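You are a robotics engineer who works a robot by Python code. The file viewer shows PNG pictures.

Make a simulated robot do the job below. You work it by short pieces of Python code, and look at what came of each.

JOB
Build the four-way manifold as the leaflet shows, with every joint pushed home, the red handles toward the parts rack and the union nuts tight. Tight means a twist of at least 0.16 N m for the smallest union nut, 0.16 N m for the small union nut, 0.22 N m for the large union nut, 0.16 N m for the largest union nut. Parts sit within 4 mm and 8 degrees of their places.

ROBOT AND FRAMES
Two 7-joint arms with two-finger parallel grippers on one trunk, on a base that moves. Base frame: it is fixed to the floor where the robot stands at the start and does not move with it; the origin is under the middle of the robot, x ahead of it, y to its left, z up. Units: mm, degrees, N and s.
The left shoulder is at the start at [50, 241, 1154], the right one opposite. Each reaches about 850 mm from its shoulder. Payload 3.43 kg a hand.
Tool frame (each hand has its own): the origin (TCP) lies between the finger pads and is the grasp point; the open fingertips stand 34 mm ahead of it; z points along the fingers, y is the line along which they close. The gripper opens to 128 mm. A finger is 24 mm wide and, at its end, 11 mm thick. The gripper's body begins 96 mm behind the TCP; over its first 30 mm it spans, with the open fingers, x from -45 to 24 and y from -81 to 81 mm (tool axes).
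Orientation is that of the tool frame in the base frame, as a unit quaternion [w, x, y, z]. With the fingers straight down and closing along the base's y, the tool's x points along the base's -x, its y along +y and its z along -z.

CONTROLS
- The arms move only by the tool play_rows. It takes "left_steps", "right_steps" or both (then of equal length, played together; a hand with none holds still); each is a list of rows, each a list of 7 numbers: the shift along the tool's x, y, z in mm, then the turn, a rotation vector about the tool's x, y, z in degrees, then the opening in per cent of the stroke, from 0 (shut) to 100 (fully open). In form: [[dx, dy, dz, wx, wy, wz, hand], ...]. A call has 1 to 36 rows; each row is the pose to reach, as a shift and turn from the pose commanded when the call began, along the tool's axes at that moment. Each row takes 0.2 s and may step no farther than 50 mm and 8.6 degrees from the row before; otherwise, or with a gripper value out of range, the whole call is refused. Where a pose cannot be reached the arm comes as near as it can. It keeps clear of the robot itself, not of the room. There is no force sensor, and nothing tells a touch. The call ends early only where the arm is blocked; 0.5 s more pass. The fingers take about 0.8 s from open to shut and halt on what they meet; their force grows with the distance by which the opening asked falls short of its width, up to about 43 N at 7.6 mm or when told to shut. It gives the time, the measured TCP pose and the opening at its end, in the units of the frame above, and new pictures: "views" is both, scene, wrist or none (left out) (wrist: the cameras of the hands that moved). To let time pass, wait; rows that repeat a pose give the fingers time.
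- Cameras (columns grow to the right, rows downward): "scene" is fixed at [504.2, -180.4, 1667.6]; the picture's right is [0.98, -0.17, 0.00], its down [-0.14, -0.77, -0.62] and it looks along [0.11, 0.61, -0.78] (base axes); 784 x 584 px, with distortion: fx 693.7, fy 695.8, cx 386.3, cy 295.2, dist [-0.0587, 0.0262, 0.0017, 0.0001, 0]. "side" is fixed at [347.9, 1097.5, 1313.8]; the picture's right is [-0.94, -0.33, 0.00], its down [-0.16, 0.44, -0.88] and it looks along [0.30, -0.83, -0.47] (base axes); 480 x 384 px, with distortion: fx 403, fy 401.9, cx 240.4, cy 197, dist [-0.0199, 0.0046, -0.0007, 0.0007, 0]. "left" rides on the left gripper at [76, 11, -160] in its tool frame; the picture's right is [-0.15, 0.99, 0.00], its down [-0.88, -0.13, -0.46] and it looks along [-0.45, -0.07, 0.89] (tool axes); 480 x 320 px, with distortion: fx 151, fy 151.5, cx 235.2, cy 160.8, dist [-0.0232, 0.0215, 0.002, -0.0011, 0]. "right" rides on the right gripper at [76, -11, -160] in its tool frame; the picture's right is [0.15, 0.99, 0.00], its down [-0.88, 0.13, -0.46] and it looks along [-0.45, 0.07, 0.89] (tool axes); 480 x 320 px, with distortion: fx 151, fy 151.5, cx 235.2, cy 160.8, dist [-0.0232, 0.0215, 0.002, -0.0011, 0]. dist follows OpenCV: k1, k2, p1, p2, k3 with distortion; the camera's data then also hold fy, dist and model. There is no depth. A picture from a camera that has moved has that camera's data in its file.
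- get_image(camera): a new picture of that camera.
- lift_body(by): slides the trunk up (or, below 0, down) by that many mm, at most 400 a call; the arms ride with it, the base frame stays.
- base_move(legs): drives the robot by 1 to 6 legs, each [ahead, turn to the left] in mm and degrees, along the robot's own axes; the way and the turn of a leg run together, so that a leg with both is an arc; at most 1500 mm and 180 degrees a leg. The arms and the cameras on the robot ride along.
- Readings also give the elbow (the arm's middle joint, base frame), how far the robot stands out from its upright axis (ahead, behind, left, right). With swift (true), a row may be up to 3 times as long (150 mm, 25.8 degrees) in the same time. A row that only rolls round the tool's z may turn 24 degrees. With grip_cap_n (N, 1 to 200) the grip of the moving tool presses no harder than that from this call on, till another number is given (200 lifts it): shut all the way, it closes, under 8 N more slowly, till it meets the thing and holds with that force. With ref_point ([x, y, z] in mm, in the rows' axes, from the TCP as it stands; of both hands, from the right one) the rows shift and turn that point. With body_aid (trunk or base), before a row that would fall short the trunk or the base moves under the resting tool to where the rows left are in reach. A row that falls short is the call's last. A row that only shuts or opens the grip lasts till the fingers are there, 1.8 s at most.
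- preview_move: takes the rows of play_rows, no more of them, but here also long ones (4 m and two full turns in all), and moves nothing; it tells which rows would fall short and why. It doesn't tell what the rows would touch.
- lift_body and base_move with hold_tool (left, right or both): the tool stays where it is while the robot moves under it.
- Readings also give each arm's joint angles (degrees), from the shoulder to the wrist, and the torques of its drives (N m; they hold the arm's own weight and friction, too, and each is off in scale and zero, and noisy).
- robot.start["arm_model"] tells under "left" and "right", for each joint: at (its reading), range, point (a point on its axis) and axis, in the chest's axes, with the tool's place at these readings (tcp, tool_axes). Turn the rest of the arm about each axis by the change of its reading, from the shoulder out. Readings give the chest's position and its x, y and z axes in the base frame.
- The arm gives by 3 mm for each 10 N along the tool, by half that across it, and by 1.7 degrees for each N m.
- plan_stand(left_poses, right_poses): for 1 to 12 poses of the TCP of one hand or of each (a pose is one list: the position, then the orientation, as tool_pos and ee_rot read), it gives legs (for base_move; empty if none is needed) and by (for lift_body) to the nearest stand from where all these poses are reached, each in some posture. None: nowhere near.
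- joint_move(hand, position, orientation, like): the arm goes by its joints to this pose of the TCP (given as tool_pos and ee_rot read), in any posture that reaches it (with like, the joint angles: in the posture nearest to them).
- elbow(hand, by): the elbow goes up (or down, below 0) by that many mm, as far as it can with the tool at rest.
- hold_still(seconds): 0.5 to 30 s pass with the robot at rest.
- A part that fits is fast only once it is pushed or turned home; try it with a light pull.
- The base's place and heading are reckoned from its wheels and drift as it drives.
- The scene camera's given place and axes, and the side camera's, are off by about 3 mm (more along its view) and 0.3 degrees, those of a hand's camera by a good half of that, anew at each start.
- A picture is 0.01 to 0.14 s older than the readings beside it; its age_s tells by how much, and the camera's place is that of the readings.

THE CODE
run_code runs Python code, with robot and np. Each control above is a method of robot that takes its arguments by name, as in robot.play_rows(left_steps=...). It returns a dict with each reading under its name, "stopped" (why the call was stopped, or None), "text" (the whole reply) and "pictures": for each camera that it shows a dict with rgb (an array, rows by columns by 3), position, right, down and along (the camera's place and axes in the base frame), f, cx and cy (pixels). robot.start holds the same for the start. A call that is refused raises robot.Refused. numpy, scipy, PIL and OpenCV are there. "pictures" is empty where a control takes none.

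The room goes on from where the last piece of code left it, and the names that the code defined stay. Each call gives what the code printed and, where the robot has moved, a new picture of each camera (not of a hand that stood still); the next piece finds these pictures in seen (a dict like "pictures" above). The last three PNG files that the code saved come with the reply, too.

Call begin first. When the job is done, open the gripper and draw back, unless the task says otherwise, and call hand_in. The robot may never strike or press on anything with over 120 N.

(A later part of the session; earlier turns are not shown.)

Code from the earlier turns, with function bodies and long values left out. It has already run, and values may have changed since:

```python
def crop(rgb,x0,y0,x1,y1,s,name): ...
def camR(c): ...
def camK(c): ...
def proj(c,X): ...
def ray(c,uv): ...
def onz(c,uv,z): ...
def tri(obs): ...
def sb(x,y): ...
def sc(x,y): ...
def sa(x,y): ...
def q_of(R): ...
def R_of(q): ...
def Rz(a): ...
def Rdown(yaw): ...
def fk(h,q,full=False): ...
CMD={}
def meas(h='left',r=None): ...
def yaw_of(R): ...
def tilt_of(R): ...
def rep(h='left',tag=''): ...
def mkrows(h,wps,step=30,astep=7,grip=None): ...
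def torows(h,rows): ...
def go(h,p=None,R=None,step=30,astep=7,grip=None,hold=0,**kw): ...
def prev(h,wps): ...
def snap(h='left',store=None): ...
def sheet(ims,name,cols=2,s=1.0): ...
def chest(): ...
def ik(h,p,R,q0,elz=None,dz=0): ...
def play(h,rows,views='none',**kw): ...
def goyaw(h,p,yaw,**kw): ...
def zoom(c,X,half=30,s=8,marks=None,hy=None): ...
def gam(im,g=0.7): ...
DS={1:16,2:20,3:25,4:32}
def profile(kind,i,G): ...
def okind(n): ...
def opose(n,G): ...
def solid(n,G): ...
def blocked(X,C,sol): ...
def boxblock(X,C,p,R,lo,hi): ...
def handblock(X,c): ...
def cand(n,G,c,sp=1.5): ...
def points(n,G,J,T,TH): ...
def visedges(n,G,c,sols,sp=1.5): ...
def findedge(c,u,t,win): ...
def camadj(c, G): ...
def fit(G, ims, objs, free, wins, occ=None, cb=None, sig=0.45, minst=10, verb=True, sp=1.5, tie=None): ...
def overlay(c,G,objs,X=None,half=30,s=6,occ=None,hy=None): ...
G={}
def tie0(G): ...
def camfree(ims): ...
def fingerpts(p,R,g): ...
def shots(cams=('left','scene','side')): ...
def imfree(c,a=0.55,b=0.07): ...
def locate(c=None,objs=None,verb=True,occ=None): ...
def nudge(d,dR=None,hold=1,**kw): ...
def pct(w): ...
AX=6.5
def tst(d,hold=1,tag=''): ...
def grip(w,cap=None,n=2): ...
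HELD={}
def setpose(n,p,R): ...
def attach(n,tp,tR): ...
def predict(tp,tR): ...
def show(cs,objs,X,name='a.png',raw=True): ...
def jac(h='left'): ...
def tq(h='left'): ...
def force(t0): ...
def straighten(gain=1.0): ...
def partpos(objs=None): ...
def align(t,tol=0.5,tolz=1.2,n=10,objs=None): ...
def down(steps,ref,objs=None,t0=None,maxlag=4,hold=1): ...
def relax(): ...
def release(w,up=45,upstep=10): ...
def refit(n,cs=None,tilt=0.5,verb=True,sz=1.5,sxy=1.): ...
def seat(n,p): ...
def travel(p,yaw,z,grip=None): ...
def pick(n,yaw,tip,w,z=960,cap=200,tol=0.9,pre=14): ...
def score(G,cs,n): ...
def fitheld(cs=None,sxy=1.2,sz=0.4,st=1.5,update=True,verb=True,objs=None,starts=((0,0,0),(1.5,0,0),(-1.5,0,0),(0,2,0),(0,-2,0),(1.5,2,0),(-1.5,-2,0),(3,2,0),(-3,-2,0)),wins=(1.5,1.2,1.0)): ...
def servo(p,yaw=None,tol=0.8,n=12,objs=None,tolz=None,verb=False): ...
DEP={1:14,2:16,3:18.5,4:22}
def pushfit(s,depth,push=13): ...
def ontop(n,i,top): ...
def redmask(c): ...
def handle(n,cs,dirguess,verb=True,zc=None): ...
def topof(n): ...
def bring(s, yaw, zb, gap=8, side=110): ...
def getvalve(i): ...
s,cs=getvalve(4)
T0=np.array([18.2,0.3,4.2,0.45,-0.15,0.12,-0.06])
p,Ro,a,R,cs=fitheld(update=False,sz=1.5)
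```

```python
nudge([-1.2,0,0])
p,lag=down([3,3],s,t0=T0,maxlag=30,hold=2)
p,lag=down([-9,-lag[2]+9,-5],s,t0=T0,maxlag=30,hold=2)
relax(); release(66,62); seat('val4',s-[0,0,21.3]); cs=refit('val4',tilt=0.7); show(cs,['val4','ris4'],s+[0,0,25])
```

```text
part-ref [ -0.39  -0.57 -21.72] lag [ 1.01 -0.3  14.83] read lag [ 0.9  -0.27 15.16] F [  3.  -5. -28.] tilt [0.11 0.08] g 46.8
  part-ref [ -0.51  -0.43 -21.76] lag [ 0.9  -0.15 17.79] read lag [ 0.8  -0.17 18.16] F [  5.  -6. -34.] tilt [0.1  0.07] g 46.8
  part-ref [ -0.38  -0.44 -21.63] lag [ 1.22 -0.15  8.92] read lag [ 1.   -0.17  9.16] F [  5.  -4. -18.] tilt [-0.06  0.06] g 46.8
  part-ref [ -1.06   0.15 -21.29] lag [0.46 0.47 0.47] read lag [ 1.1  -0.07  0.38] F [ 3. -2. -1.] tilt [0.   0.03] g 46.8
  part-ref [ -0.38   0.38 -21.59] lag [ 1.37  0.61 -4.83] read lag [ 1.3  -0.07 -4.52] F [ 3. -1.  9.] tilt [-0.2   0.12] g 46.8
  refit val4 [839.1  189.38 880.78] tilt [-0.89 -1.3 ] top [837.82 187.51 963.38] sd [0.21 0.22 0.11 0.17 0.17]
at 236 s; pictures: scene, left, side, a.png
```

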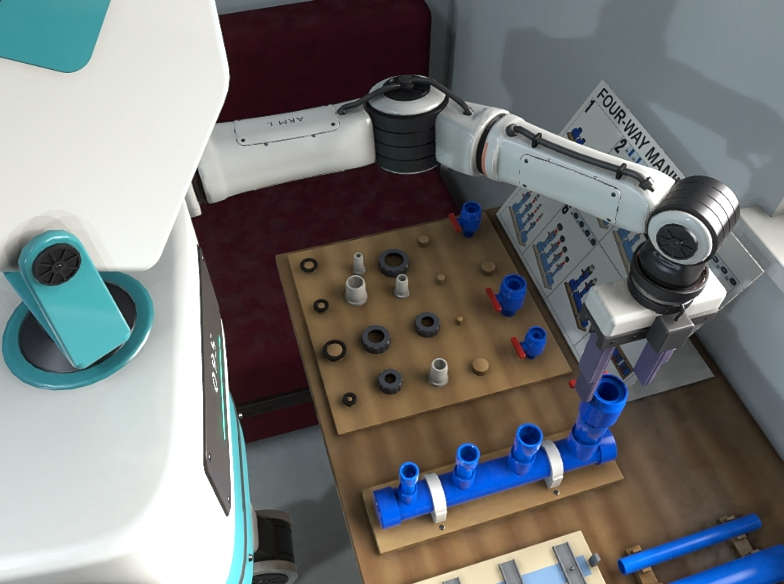

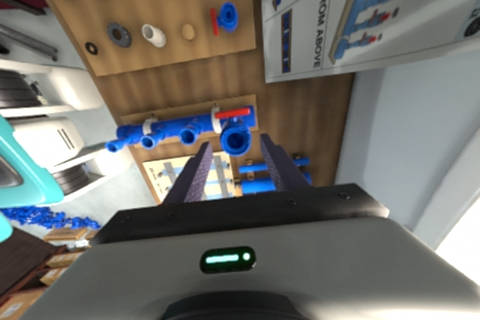

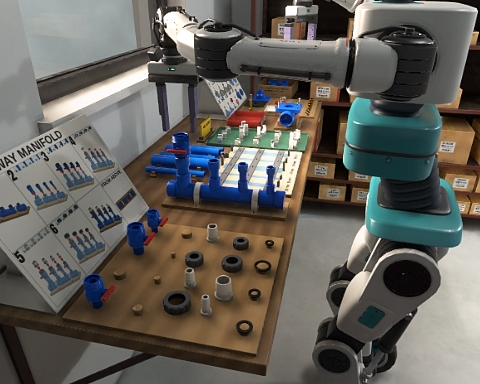

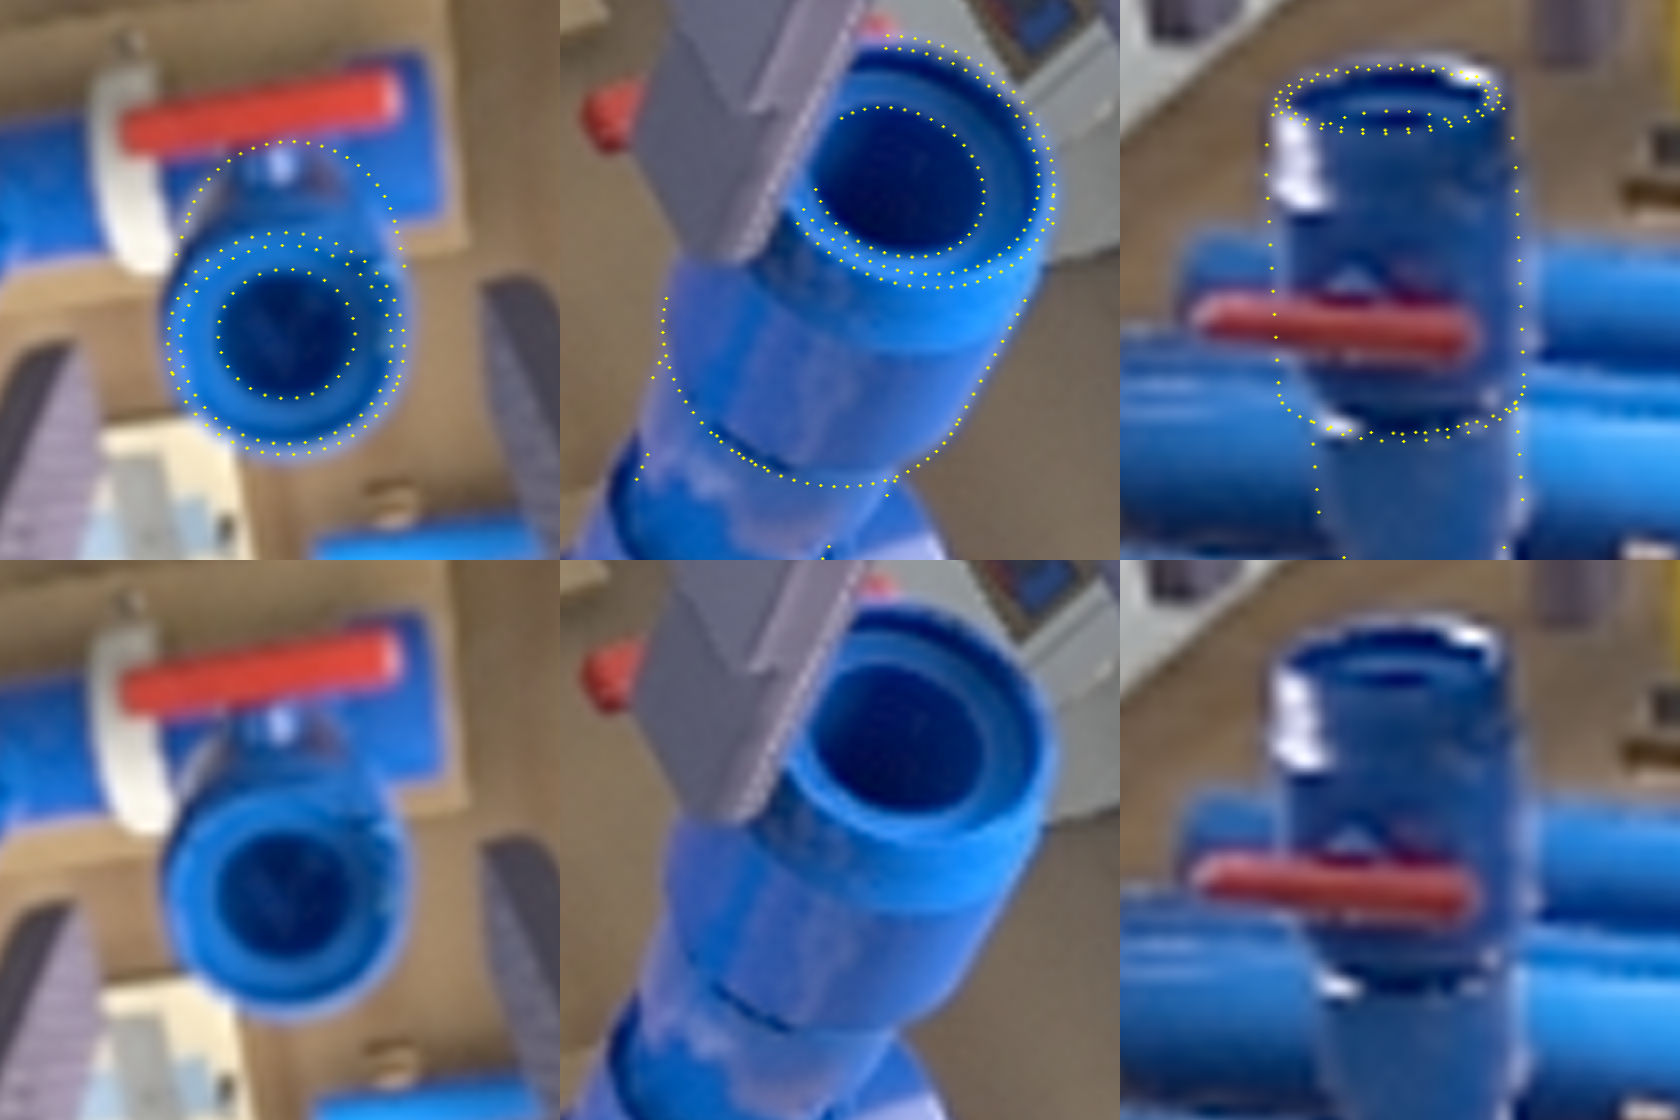

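```python
ontop('val4',4,963.3); handle('val4',cs,96.5)
def pushfit(s,depth,push=16):
    straighten(0.7); align(s+[0,0,2],tol=0.7,n=6); T0=tq(); 
    p,lag=down([3,3,3],s,t0=T0,maxlag=3.5)
    if p[2]-s[2]>-3: print('NOT ENTERED'); return False
    p,lag=down([3]*int(depth/3+5),s,t0=T0,maxlag=push-3)
    p,lag=down([2],s,t0=T0,maxlag=30,hold=2); zh=p[2]
    if p[2]-s[2]>-depth+2: print('NOT DOWN'); return False
    p,lag=down([-lag[2],-4.5],s,t0=T0,maxlag=30,hold=2)
    ok=lag[2]<-3 and p[2]-zh<1.2; print('fast' if ok else 'NOT FAST'); relax(); return ok
s,cs=getvalve(3)
```

```text
val4 handle centre [-4.32 34.53 49.52] dir 97.1 median bar normal 98.0 [('p204', 97.5, 50), ('p206', 98.4, 45)]
  over [ 2.09 -0.28]
  servo errs [-2.8 -0.7  0.4] [-0.7  0.4  1.1] yaw 6.40 tilt [ 0.08 -0.19]
 l p [822.8 457.4 831.4] yaw 6.4 tilt [-0.11 -0.12] cmd-p [-3.79 -0.25  0.18] g 39.7 q [72.9, 43.3, -85.6, 70.1, 80.9, -78.9, 33.1] tq [16.54, 1.5, 4.39, 0.04, -0.07, 0.0, -0.09] chz 1198.4 
  inhand [ 1.43  0.   62.49]
  grasp yaw 6.377872301298556
 l p [749.8 175.6 968.3] yaw -83.4 tilt [0. 0.] cmd-p [-1.84  0.39  0.59] g 39.5 q [86.1, 17.3, -83.9, 87.3, 86.0, -94.7, -14.4] tq [15.89, -0.02, 5.17, 0.11, -0.08, 0.02, -0.02] chz 1200.9 
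  tool [749.39 175.47 968.07] tilt [-0.02  0.08] yaw -83.4 | part [750.42 177.15 905.17] tilt [-0.18  0.09] shift [ 1.21  0.17 -0.41] inhand [ 1.46  1.22 62.9 ] scores [0.45 0.43 0.39 0.41 0.47 0.43 0.41 0.36 0.42]
err fit [-2.62  0.26 -6.77] err pred [-1.41  0.43 -7.18]
at 252 s; pictures: scene, left, side, a.png
```

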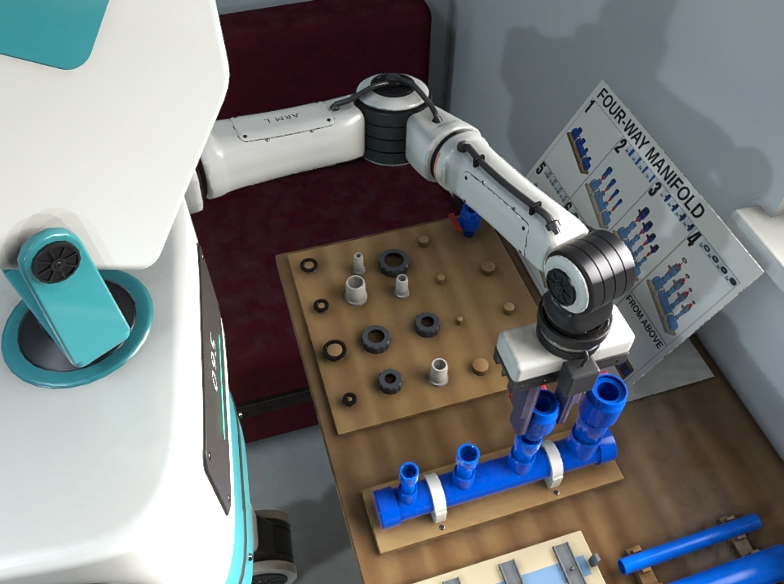

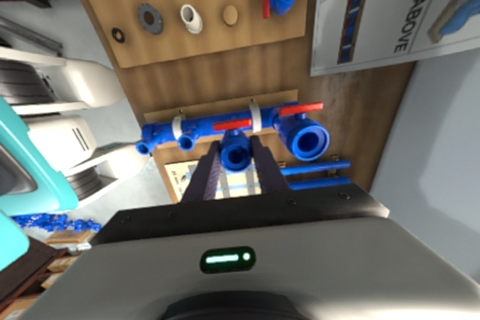

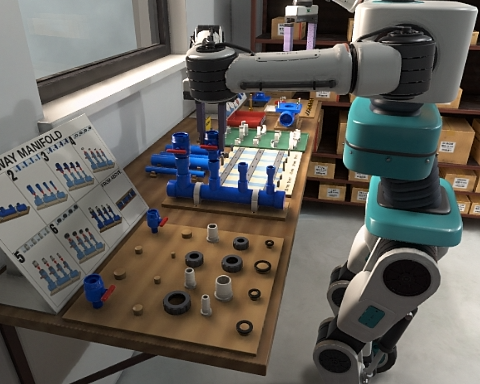

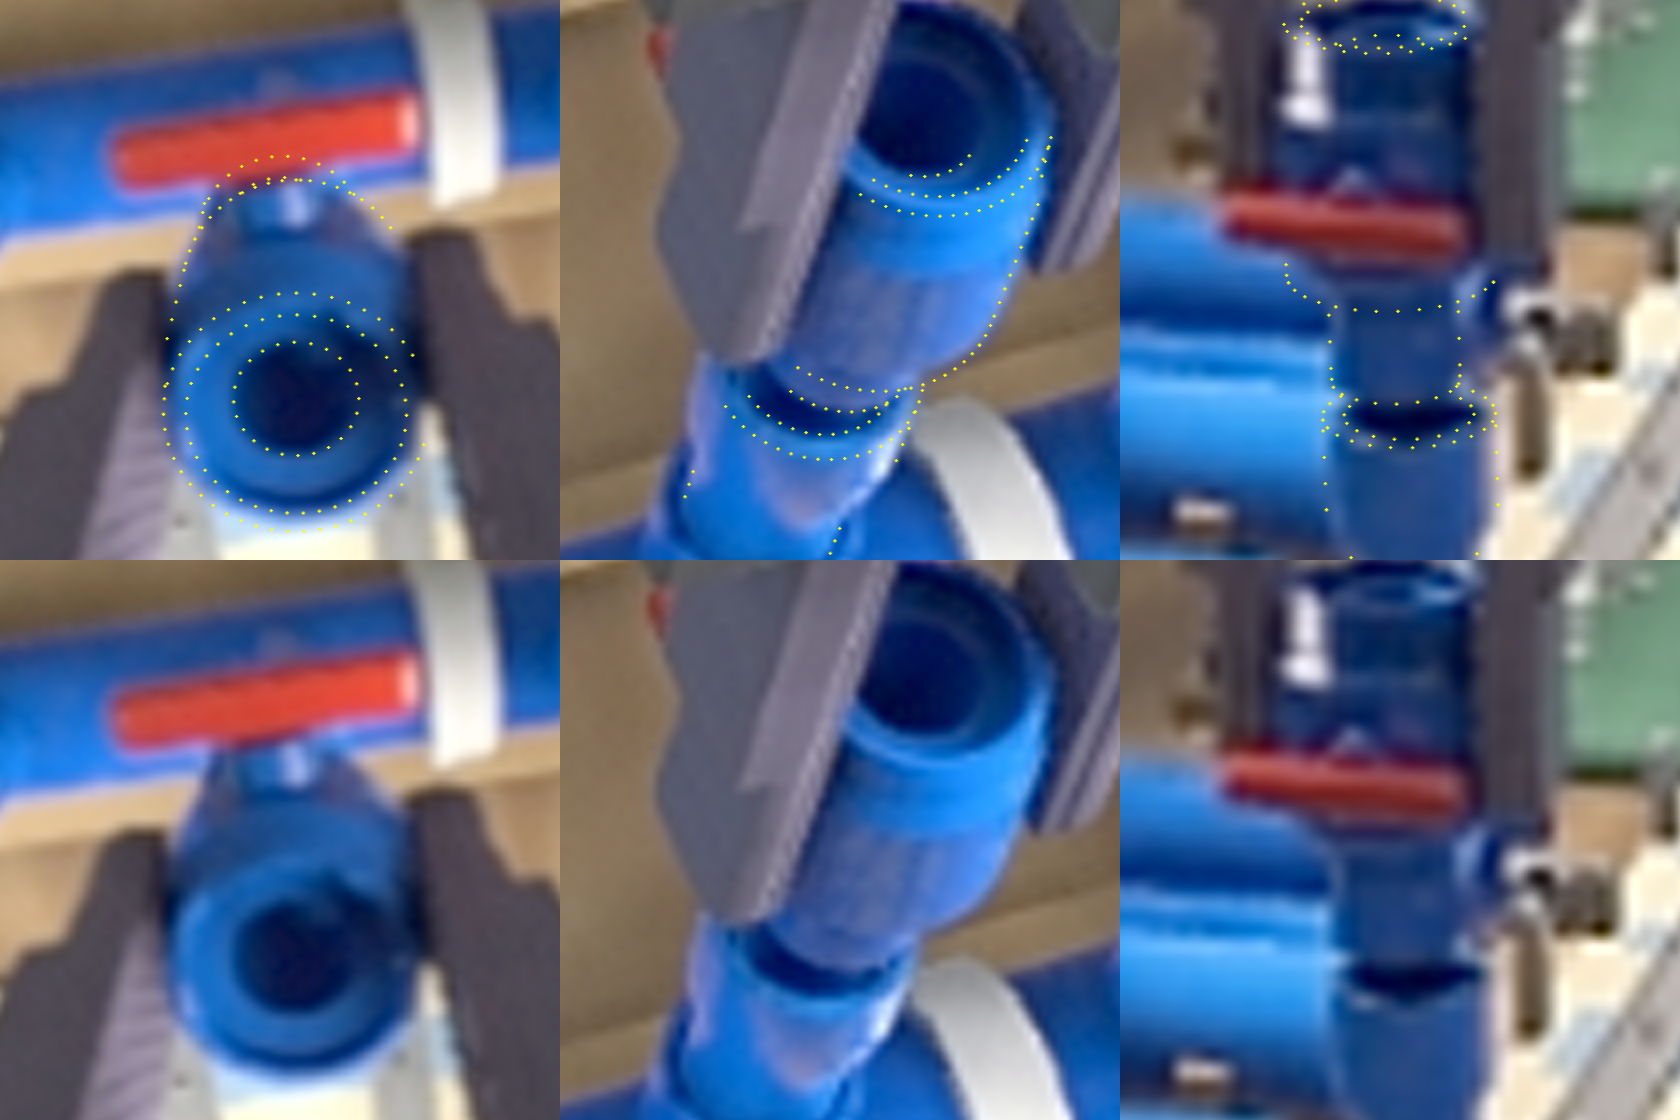

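```python
CMD['left']=(CMD['left'][0]+[1.7,0,0],CMD['left'][1])
HELD['p'][1]=0.4
def finishvalve(i,s):
    n=f'val{i}'; release(2*G[n+':rb']+18,55); seat(n,s-[0,0,DEP[i]-.7]); cs=refit(n,tilt=0.3); show(cs,[n,f'ris{i}'],s+[0,0,25]); ontop(n,i,topof(n)[2]); handle(n,cs,96.5)
ok=pushfit(s,18.5)
if ok: finishvalve(3,s)
```

```text
align errs [-1.9  0.4 -5.2] [-0.7 -0.4 -0.8] [-0.1 -0.7  1.5] [ 0.  -0.4  1. ]
  part-ref [ 0.86  1.01 -2.2 ] lag [ 0.8   1.12 -1.94] read lag [ 0.92  1.04 -0.64] F [ 1. -0. -2.] tilt [0.14 0.07] g 39.5
  part-ref [-1.81 -0.72 -3.55] lag [-1.72 -0.57 -0.3 ] read lag [-1.08 -0.26  0.96] F [ 2. -1. -3.] tilt [-0.01  0.03] g 39.5
  part-ref [-0.84  0.81 -4.05] lag [-0.73  0.79  2.19] read lag [0.22 0.64 2.66] F [ 3. -2. -7.] tilt [-0.02  0.19] g 39.5
  part-ref [-0.32 -0.13 -8.74] lag [-0.26 -0.08  0.51] read lag [-0.28 -0.76  1.06] F [ 2. -0. -7.] tilt [0.03 0.11] g 39.5
  part-ref [  0.47   0.71 -10.58] lag [0.51 0.89 1.67] read lag [0.82 0.54 1.16] F [ 2. -1. -7.] tilt [0.05 0.  ] g 39.5
  part-ref [ -0.93  -0.27 -12.18] lag [-1.03 -0.09  3.07] read lag [-0.78  0.84  3.66] F [  1.  -2. -10.] tilt [0.17 0.  ] g 39.5
  part-ref [  0.11  -0.95 -12.03] lag [ 0.02 -0.8   6.23] read lag [ 0.12 -0.26  6.76] F [  3.  -3. -16.] tilt [0.16 0.02] g 39.5
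  part-ref [ -1.14  -0.02 -12.33] lag [-1.27  0.02  8.92] read lag [-1.38  0.24  9.76] F [  3.  -3. -18.] tilt [0.2  0.13] g 39.5
  part-ref [ -1.46   1.59 -16.73] lag [-1.53  1.62  7.52] read lag [-0.98  0.94  7.16] F [  2.  -3. -17.] tilt [0.15 0.14] g 39.5
  part-ref [ -0.66   0.32 -18.85] lag [-0.8   0.36  8.4 ] read lag [-0.08  0.94  9.26] F [  1.  -3. -22.] tilt [0.21 0.13] g 39.5
  part-ref [ -0.5    0.33 -18.88] lag [-0.74  0.3  11.36] read lag [-0.08  0.84 12.26] F [  2.  -4. -27.] tilt [0.3  0.19] g 39.5
  part-ref [ -0.5    0.32 -18.93] lag [-0.74  0.29 14.31] read lag [ 0.02  0.84 15.16] F [  5.  -5. -32.] tilt [0.3 0.2] g 39.5
  part-ref [ -0.36   0.35 -18.84] lag [-0.6   0.31 16.41] read lag [ 0.12  0.84 17.16] F [  5.  -6. -35.] tilt [0.3 0.2] g 39.5
  part-ref [ -0.29   1.68 -18.39] lag [-0.14  1.62  0.45] read lag [0.42 1.04 0.85] F [ 4. -2. -4.] tilt [-0.05  0.23] g 39.5
  part-ref [ -0.33   1.46 -18.44] lag [-0.2   1.57 -4.1 ] read lag [ 0.42  1.04 -3.65] F [4. 0. 4.] tilt [-0.04  0.07] g 39.5
fast
  refit val3 [748.14 177.76 880.22] tilt [-0.06 -0.13] top [748.07 177.6  951.89] sd [0.18 0.22 0.13 0.17 0.19]
val3 handle centre [-5.38 30.9  42.53] dir 99.9 median bar normal 92.5 [('p233', 97.2, 43), ('p235', 87.8, 37)]
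at 267 s; pictures: scene, left, side, a.png
```

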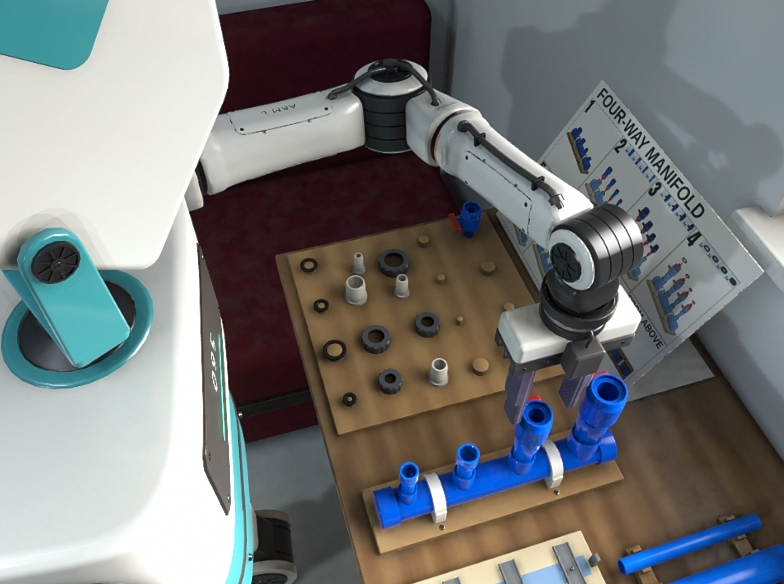

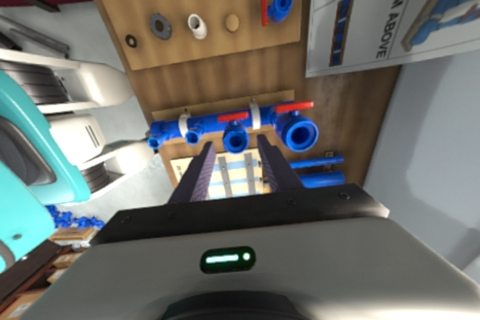

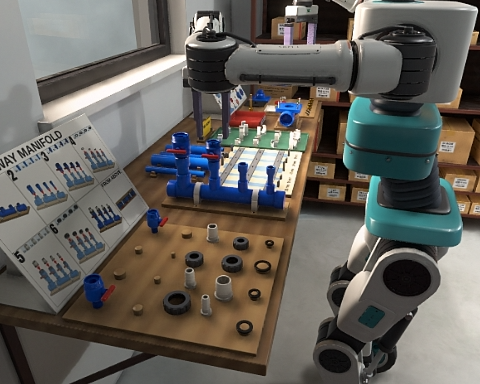

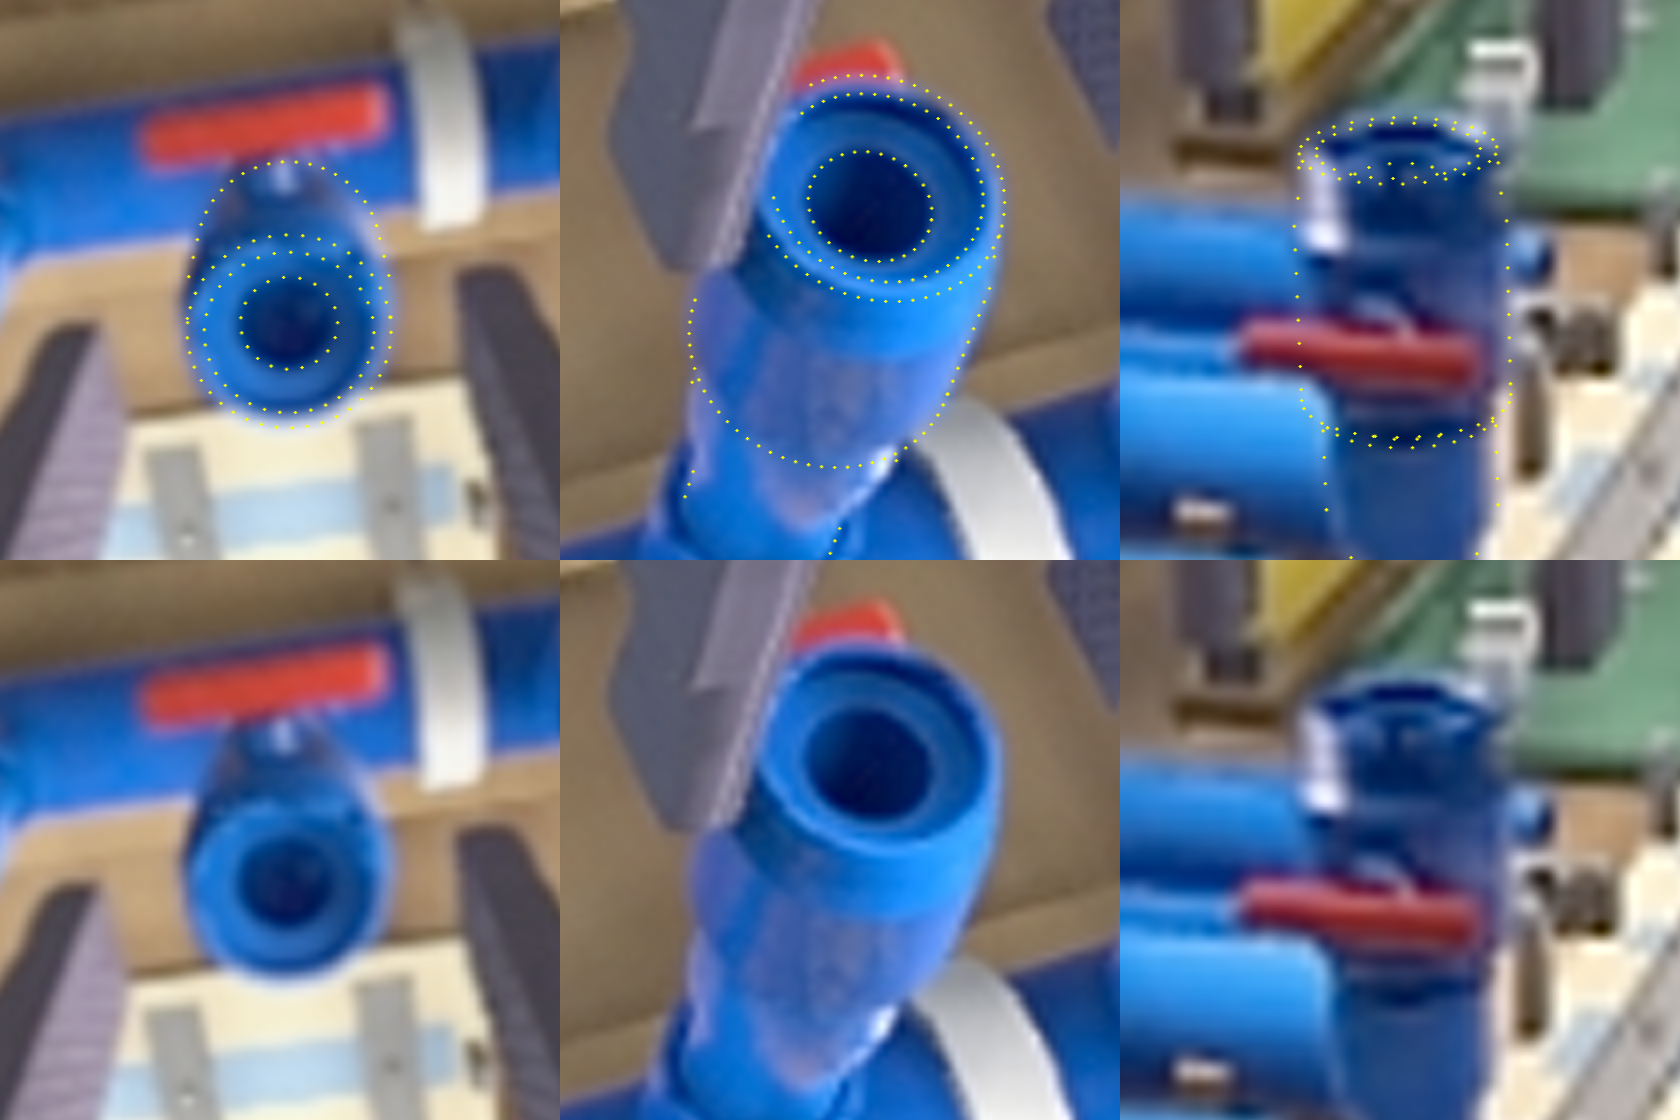

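```python
G['val2:rt']=15.6;G['val2:ri']=13.1;G['val2:dep']=5.9;G['val2:rt2']=17.1;G['val2.x']=800.3
s,cs=getvalve(2)
```

```text
over [ 1.21 -0.49]
  servo errs [-1.1 -0.7 -0.3] [ 1.1 -1.9 -0.6] [0.3 1.2 0.5] [0.1 1.3 0.2] [-0.1  0.9  0.1] yaw 6.45 tilt [0.2  0.03]
 l p [801.  635.8 825.3] yaw 6.5 tilt [0.23 0.01] cmd-p [-0.61  0.6   0.27] g 34.5 q [68.5, 53.1, -79.7, 52.8, 84.0, -76.5, 5.1] tq [14.45, 3.73, 3.6, -0.18, -0.08, 0.01, -0.11] chz 1203.3 
  inhand [ 0.4   0.   57.42]
  grasp yaw 6.573236028696312
 l p [668.9 168.6 961. ] yaw -83.5 tilt [-0.08 -0.09] cmd-p [-0.44 -0.69  0.02] g 34.5 q [82.7, 20.3, -83.6, 105.6, 84.4, -95.6, 0.5] tq [14.43, 0.33, 5.19, 0.42, -0.08, 0.09, -0.08] chz 1204.1 
  tool [670.04 169.   959.98] tilt [-0.04 -0.1 ] yaw -83.5 | part [669.35 170.58 903.21] tilt [ 0.02 -0.1 ] shift [-0.6   1.27  0.65] inhand [ 1.73 -0.46 56.77] scores [0.46 0.35 0.46 0.37 0.45 0.36 0.46 0.31 0.38]
err fit [-0.94 -2.26 -7.61] err pred [-1.54 -0.99 -6.96]
at 285 s; pictures: scene, left, side, a.png
```

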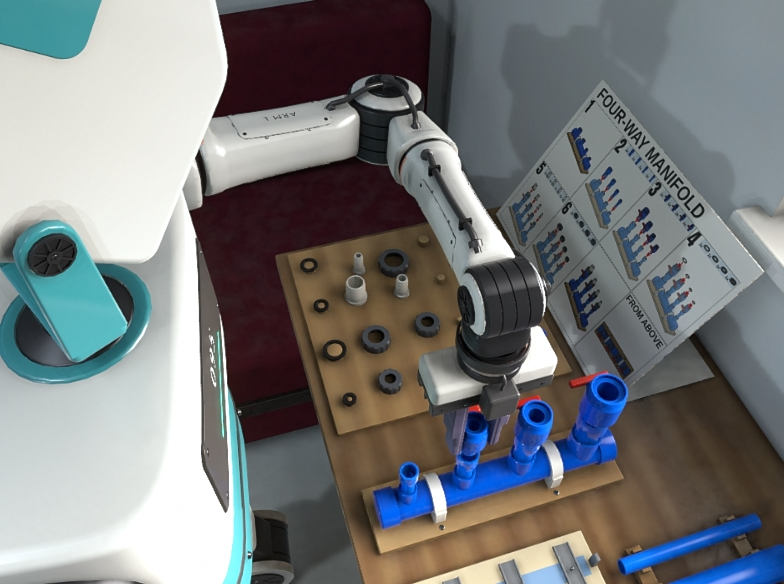

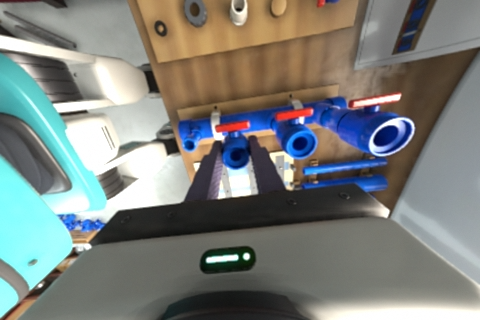

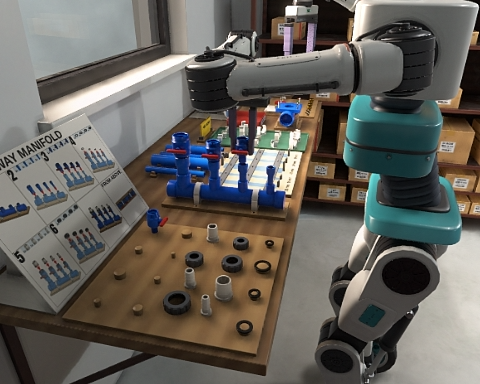

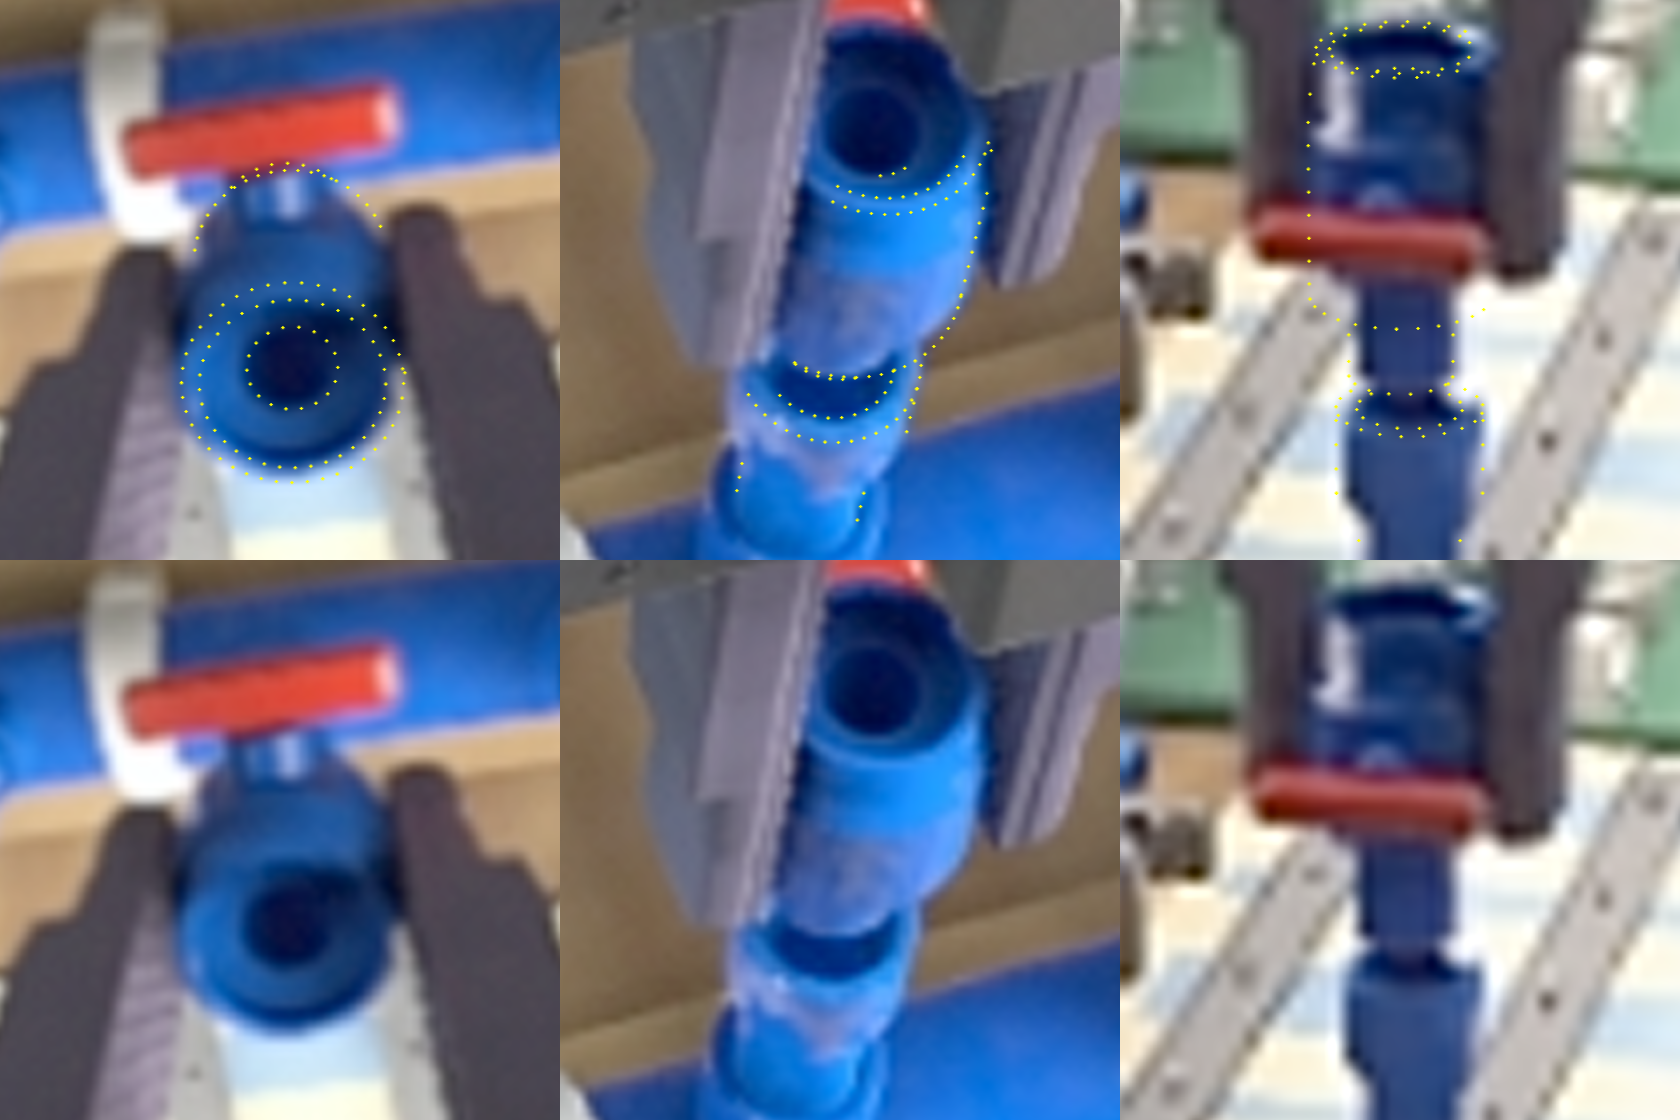

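```python
HELD['p'][0]=0.9
ok=pushfit(s,16)
if ok: finishvalve(2,s)
```

```text
align errs [-1.2 -1.3 -5.2] [1.1 0.8 0.3] [1.  1.  0.4] [ 0.4 -0.9  0.2] [ 1.  -2.3 -0.8] [-1.  -0.5  0.3] [ 1.6  0.5 -0.3]
  part-ref [-0.43  1.21 -0.63] lag [-0.1   1.8  -0.13] read lag [0.51 0.85 0.57] F [ 1. -1. -0.] tilt [-0.11 -0.02] g 34.5
  part-ref [ 0.39  0.14 -4.19] lag [ 0.68  0.57 -0.7 ] read lag [ 0.41  0.15 -0.43] F [ 1. -0. -1.] tilt [-0.07  0.13] g 34.5
  part-ref [-0.72 -0.09 -4.05] lag [-0.38  0.46  2.44] read lag [0.01 0.05 1.87] F [ 1. -2. -4.] tilt [-0.11  0.02] g 34.5
  part-ref [-1.14  0.03 -6.26] lag [-0.99  0.46  3.23] read lag [-0.29  0.15  3.37] F [ 1. -2. -7.] tilt [0.07 0.14] g 34.5
  part-ref [-0.57 -0.86 -8.63] lag [-0.2  -0.37  3.85] read lag [-0.19 -0.65  3.77] F [ 2. -2. -7.] tilt [-0.14  0.07] g 34.5
  part-ref [-1.1  -0.04 -8.76] lag [-0.93  0.41  6.73] read lag [-0.79 -0.85  6.57] F [  2.  -4. -12.] tilt [0.06 0.12] g 34.5
  part-ref [ -0.74  -1.47 -11.64] lag [-0.49 -1.02  6.85] read lag [ 0.51 -0.75  7.17] F [  2.  -4. -17.] tilt [-0.02  0.12] g 34.5
  part-ref [ -0.66  -1.07 -11.58] lag [-0.71 -0.61  9.91] read lag [-0.49 -1.05  9.47] F [  2.  -2. -20.] tilt [0.27 0.11] g 34.5
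  part-ref [  0.94   0.11 -15.64] lag [1.19 0.74 8.86] read lag [ 1.01 -0.05  9.47] F [  2.  -2. -18.] tilt [-0.02 -0.06] g 34.5
  part-ref [  0.89   0.08 -15.73] lag [ 1.1   0.75 11.76] read lag [ 1.01 -0.05 12.47] F [  2.  -3. -24.] tilt [ 0.02 -0.09] g 34.5
  part-ref [  0.95   0.1  -15.82] lag [ 1.15  0.76 14.67] read lag [ 1.01 -0.05 15.37] F [  4.  -4. -30.] tilt [ 0.03 -0.09] g 34.5
  part-ref [  1.    -0.06 -15.81] lag [ 1.2   0.61 16.68] read lag [ 1.11 -0.15 17.37] F [  6.  -6. -37.] tilt [ 0.03 -0.1 ] g 34.5
  part-ref [  0.07  -0.11 -15.61] lag [0.31 0.57 0.2 ] read lag [1.21 0.05 0.79] F [ 2.  0. -1.] tilt [-0.02 -0.11] g 34.5
  part-ref [ -0.38  -1.15 -14.78] lag [-0.25 -0.25 -3.47] read lag [ 1.11  0.25 -3.71] F [-0.  3.  9.] tilt [ 0.1  -0.32] g 34.5
fast
  refit val2 [668.14 168.66 880.79] tilt [ 0.37 -0.07] top [668.56 168.59 945.04] sd [0.18 0.22 0.13 0.17 0.2 ]
val2 handle centre [-4.56 28.82 37.18] dir 99.0 median bar normal 95.7 [('p267', 96.4, 37), ('p269', 95.0, 36)]
at 300 s; pictures: scene, left, side, a.png
```

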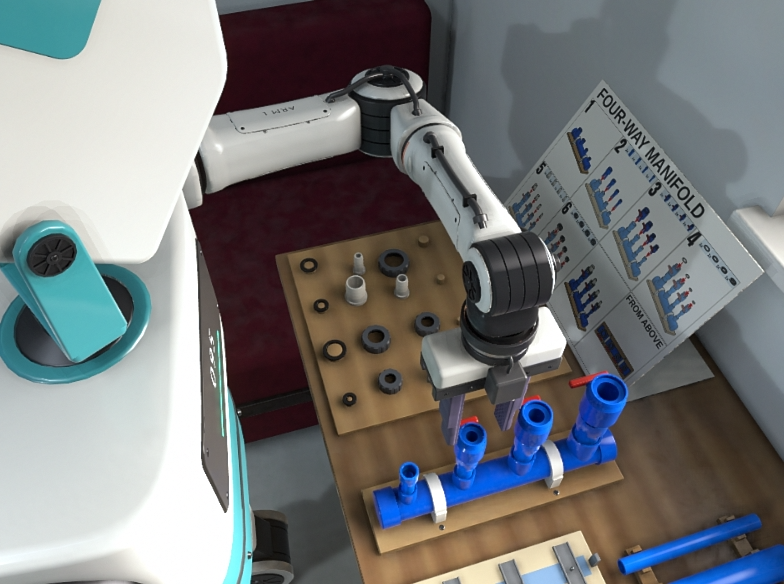

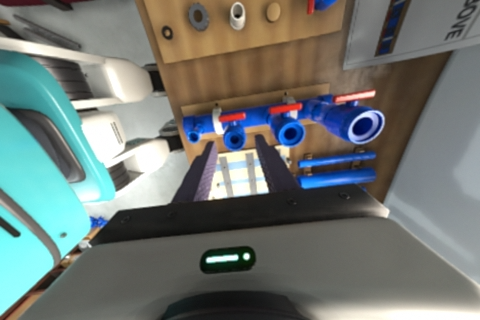

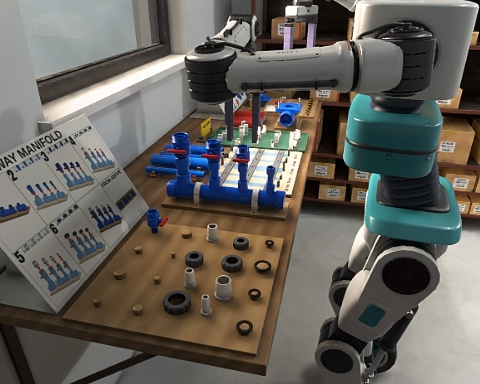

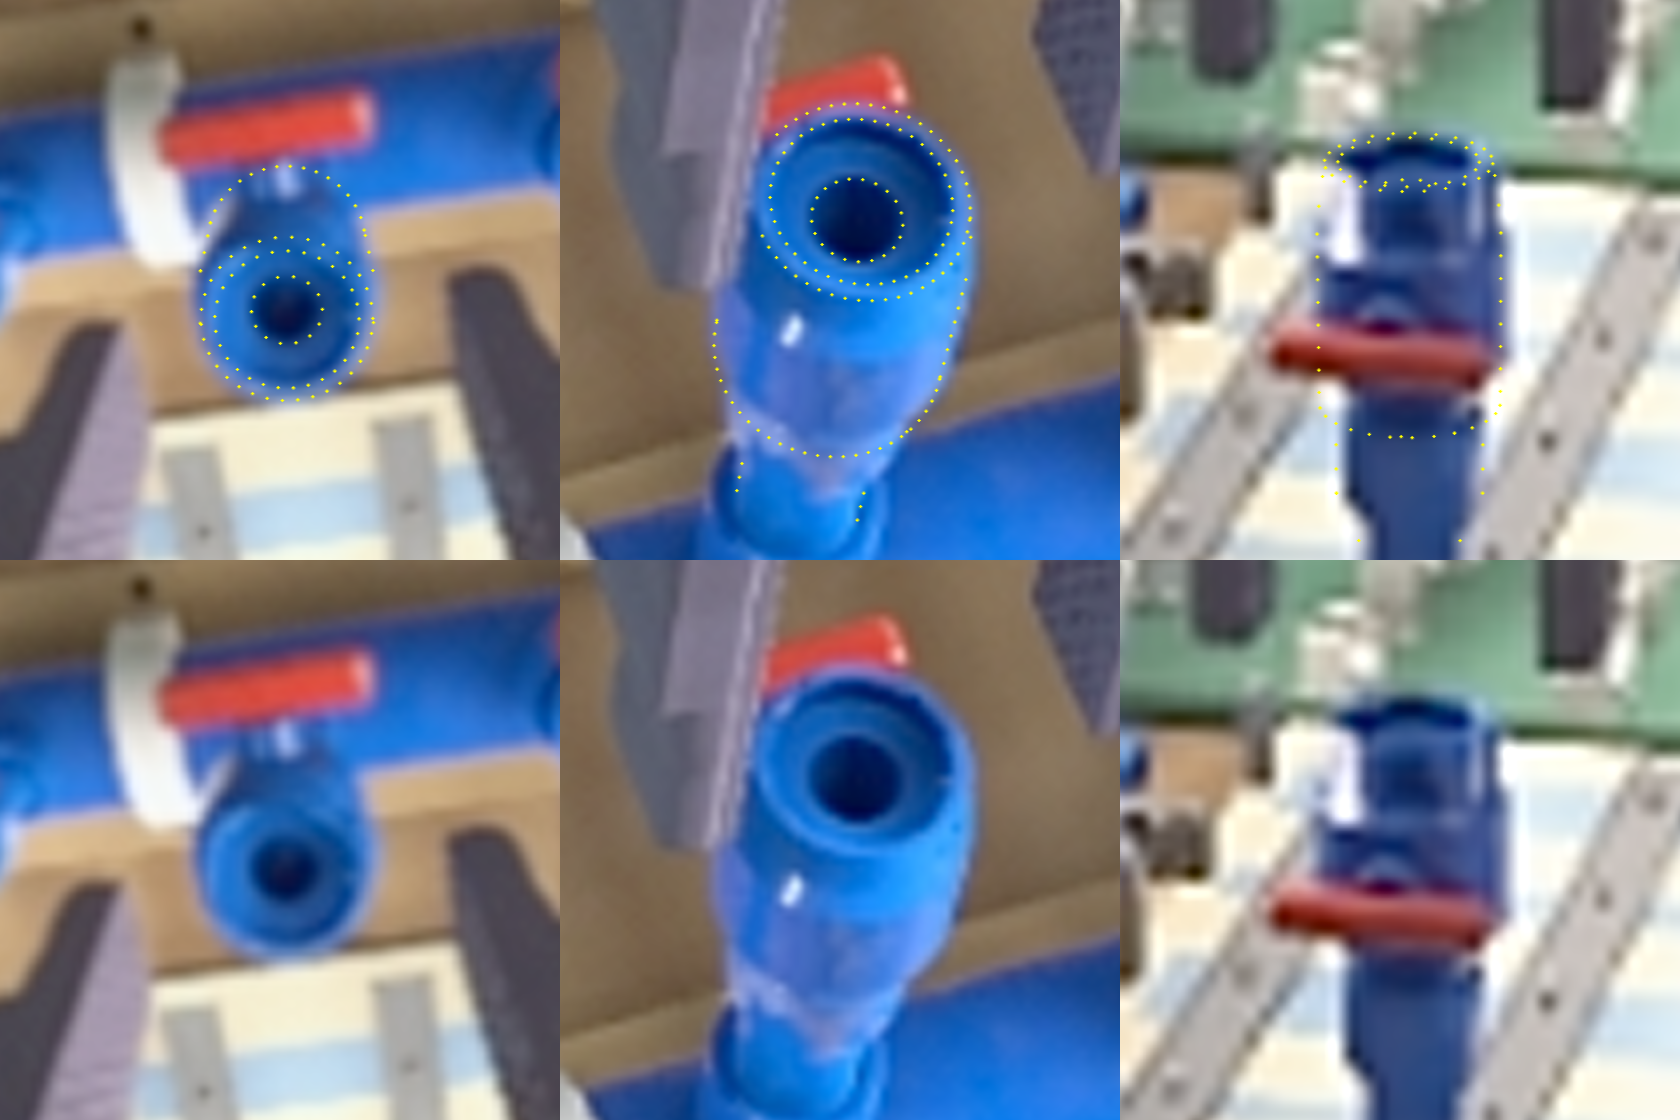

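```python
s,cs=getvalve(1)
```

```text
over [-0.17  1.52]
  servo errs [ 0.5 -0.4 -0.8] yaw 6.50 tilt [-0.02  0.09]
 l p [830.7 369.1 825.4] yaw 6.5 tilt [0. 0.] cmd-p [ 0.39 -0.82 -1.1 ] g 30.5 q [72.2, 32.4, -86.5, 68.1, 78.2, -78.9, 42.3] tq [16.71, 0.78, 4.17, 0.55, -0.09, 0.03, -0.13] chz 1206.9 
  inhand [-0.51  0.   56.45]
  grasp yaw 6.550085788892305
 l p [593.6 161.6 958.2] yaw -83.7 tilt [-0.17  0.15] cmd-p [ 0.48 -1.28 -0.25] g 30.5 q [83.8, 19.3, -86.2, 119.1, 85.8, -94.5, 15.0] tq [12.66, 0.0, 4.45, 0.07, -0.15, 0.03, -0.06] chz 1204.1 
  tool [593.04 161.85 957.9 ] tilt [-0.19  0.18] yaw -83.7 | part [593.85 161.21 901.26] tilt [-0.52  1.98] shift [ 0.94 -0.31 -0.18] inhand [-0.92  0.9  56.63] scores [0.37 0.38 0.42 0.38 0.4  0.39 0.43 0.35 0.39]
err fit [ 0.29 -1.4  -7.76] err pred [ 1.23 -1.7  -7.94]
at 315 s; pictures: scene, left, side, a.png
```

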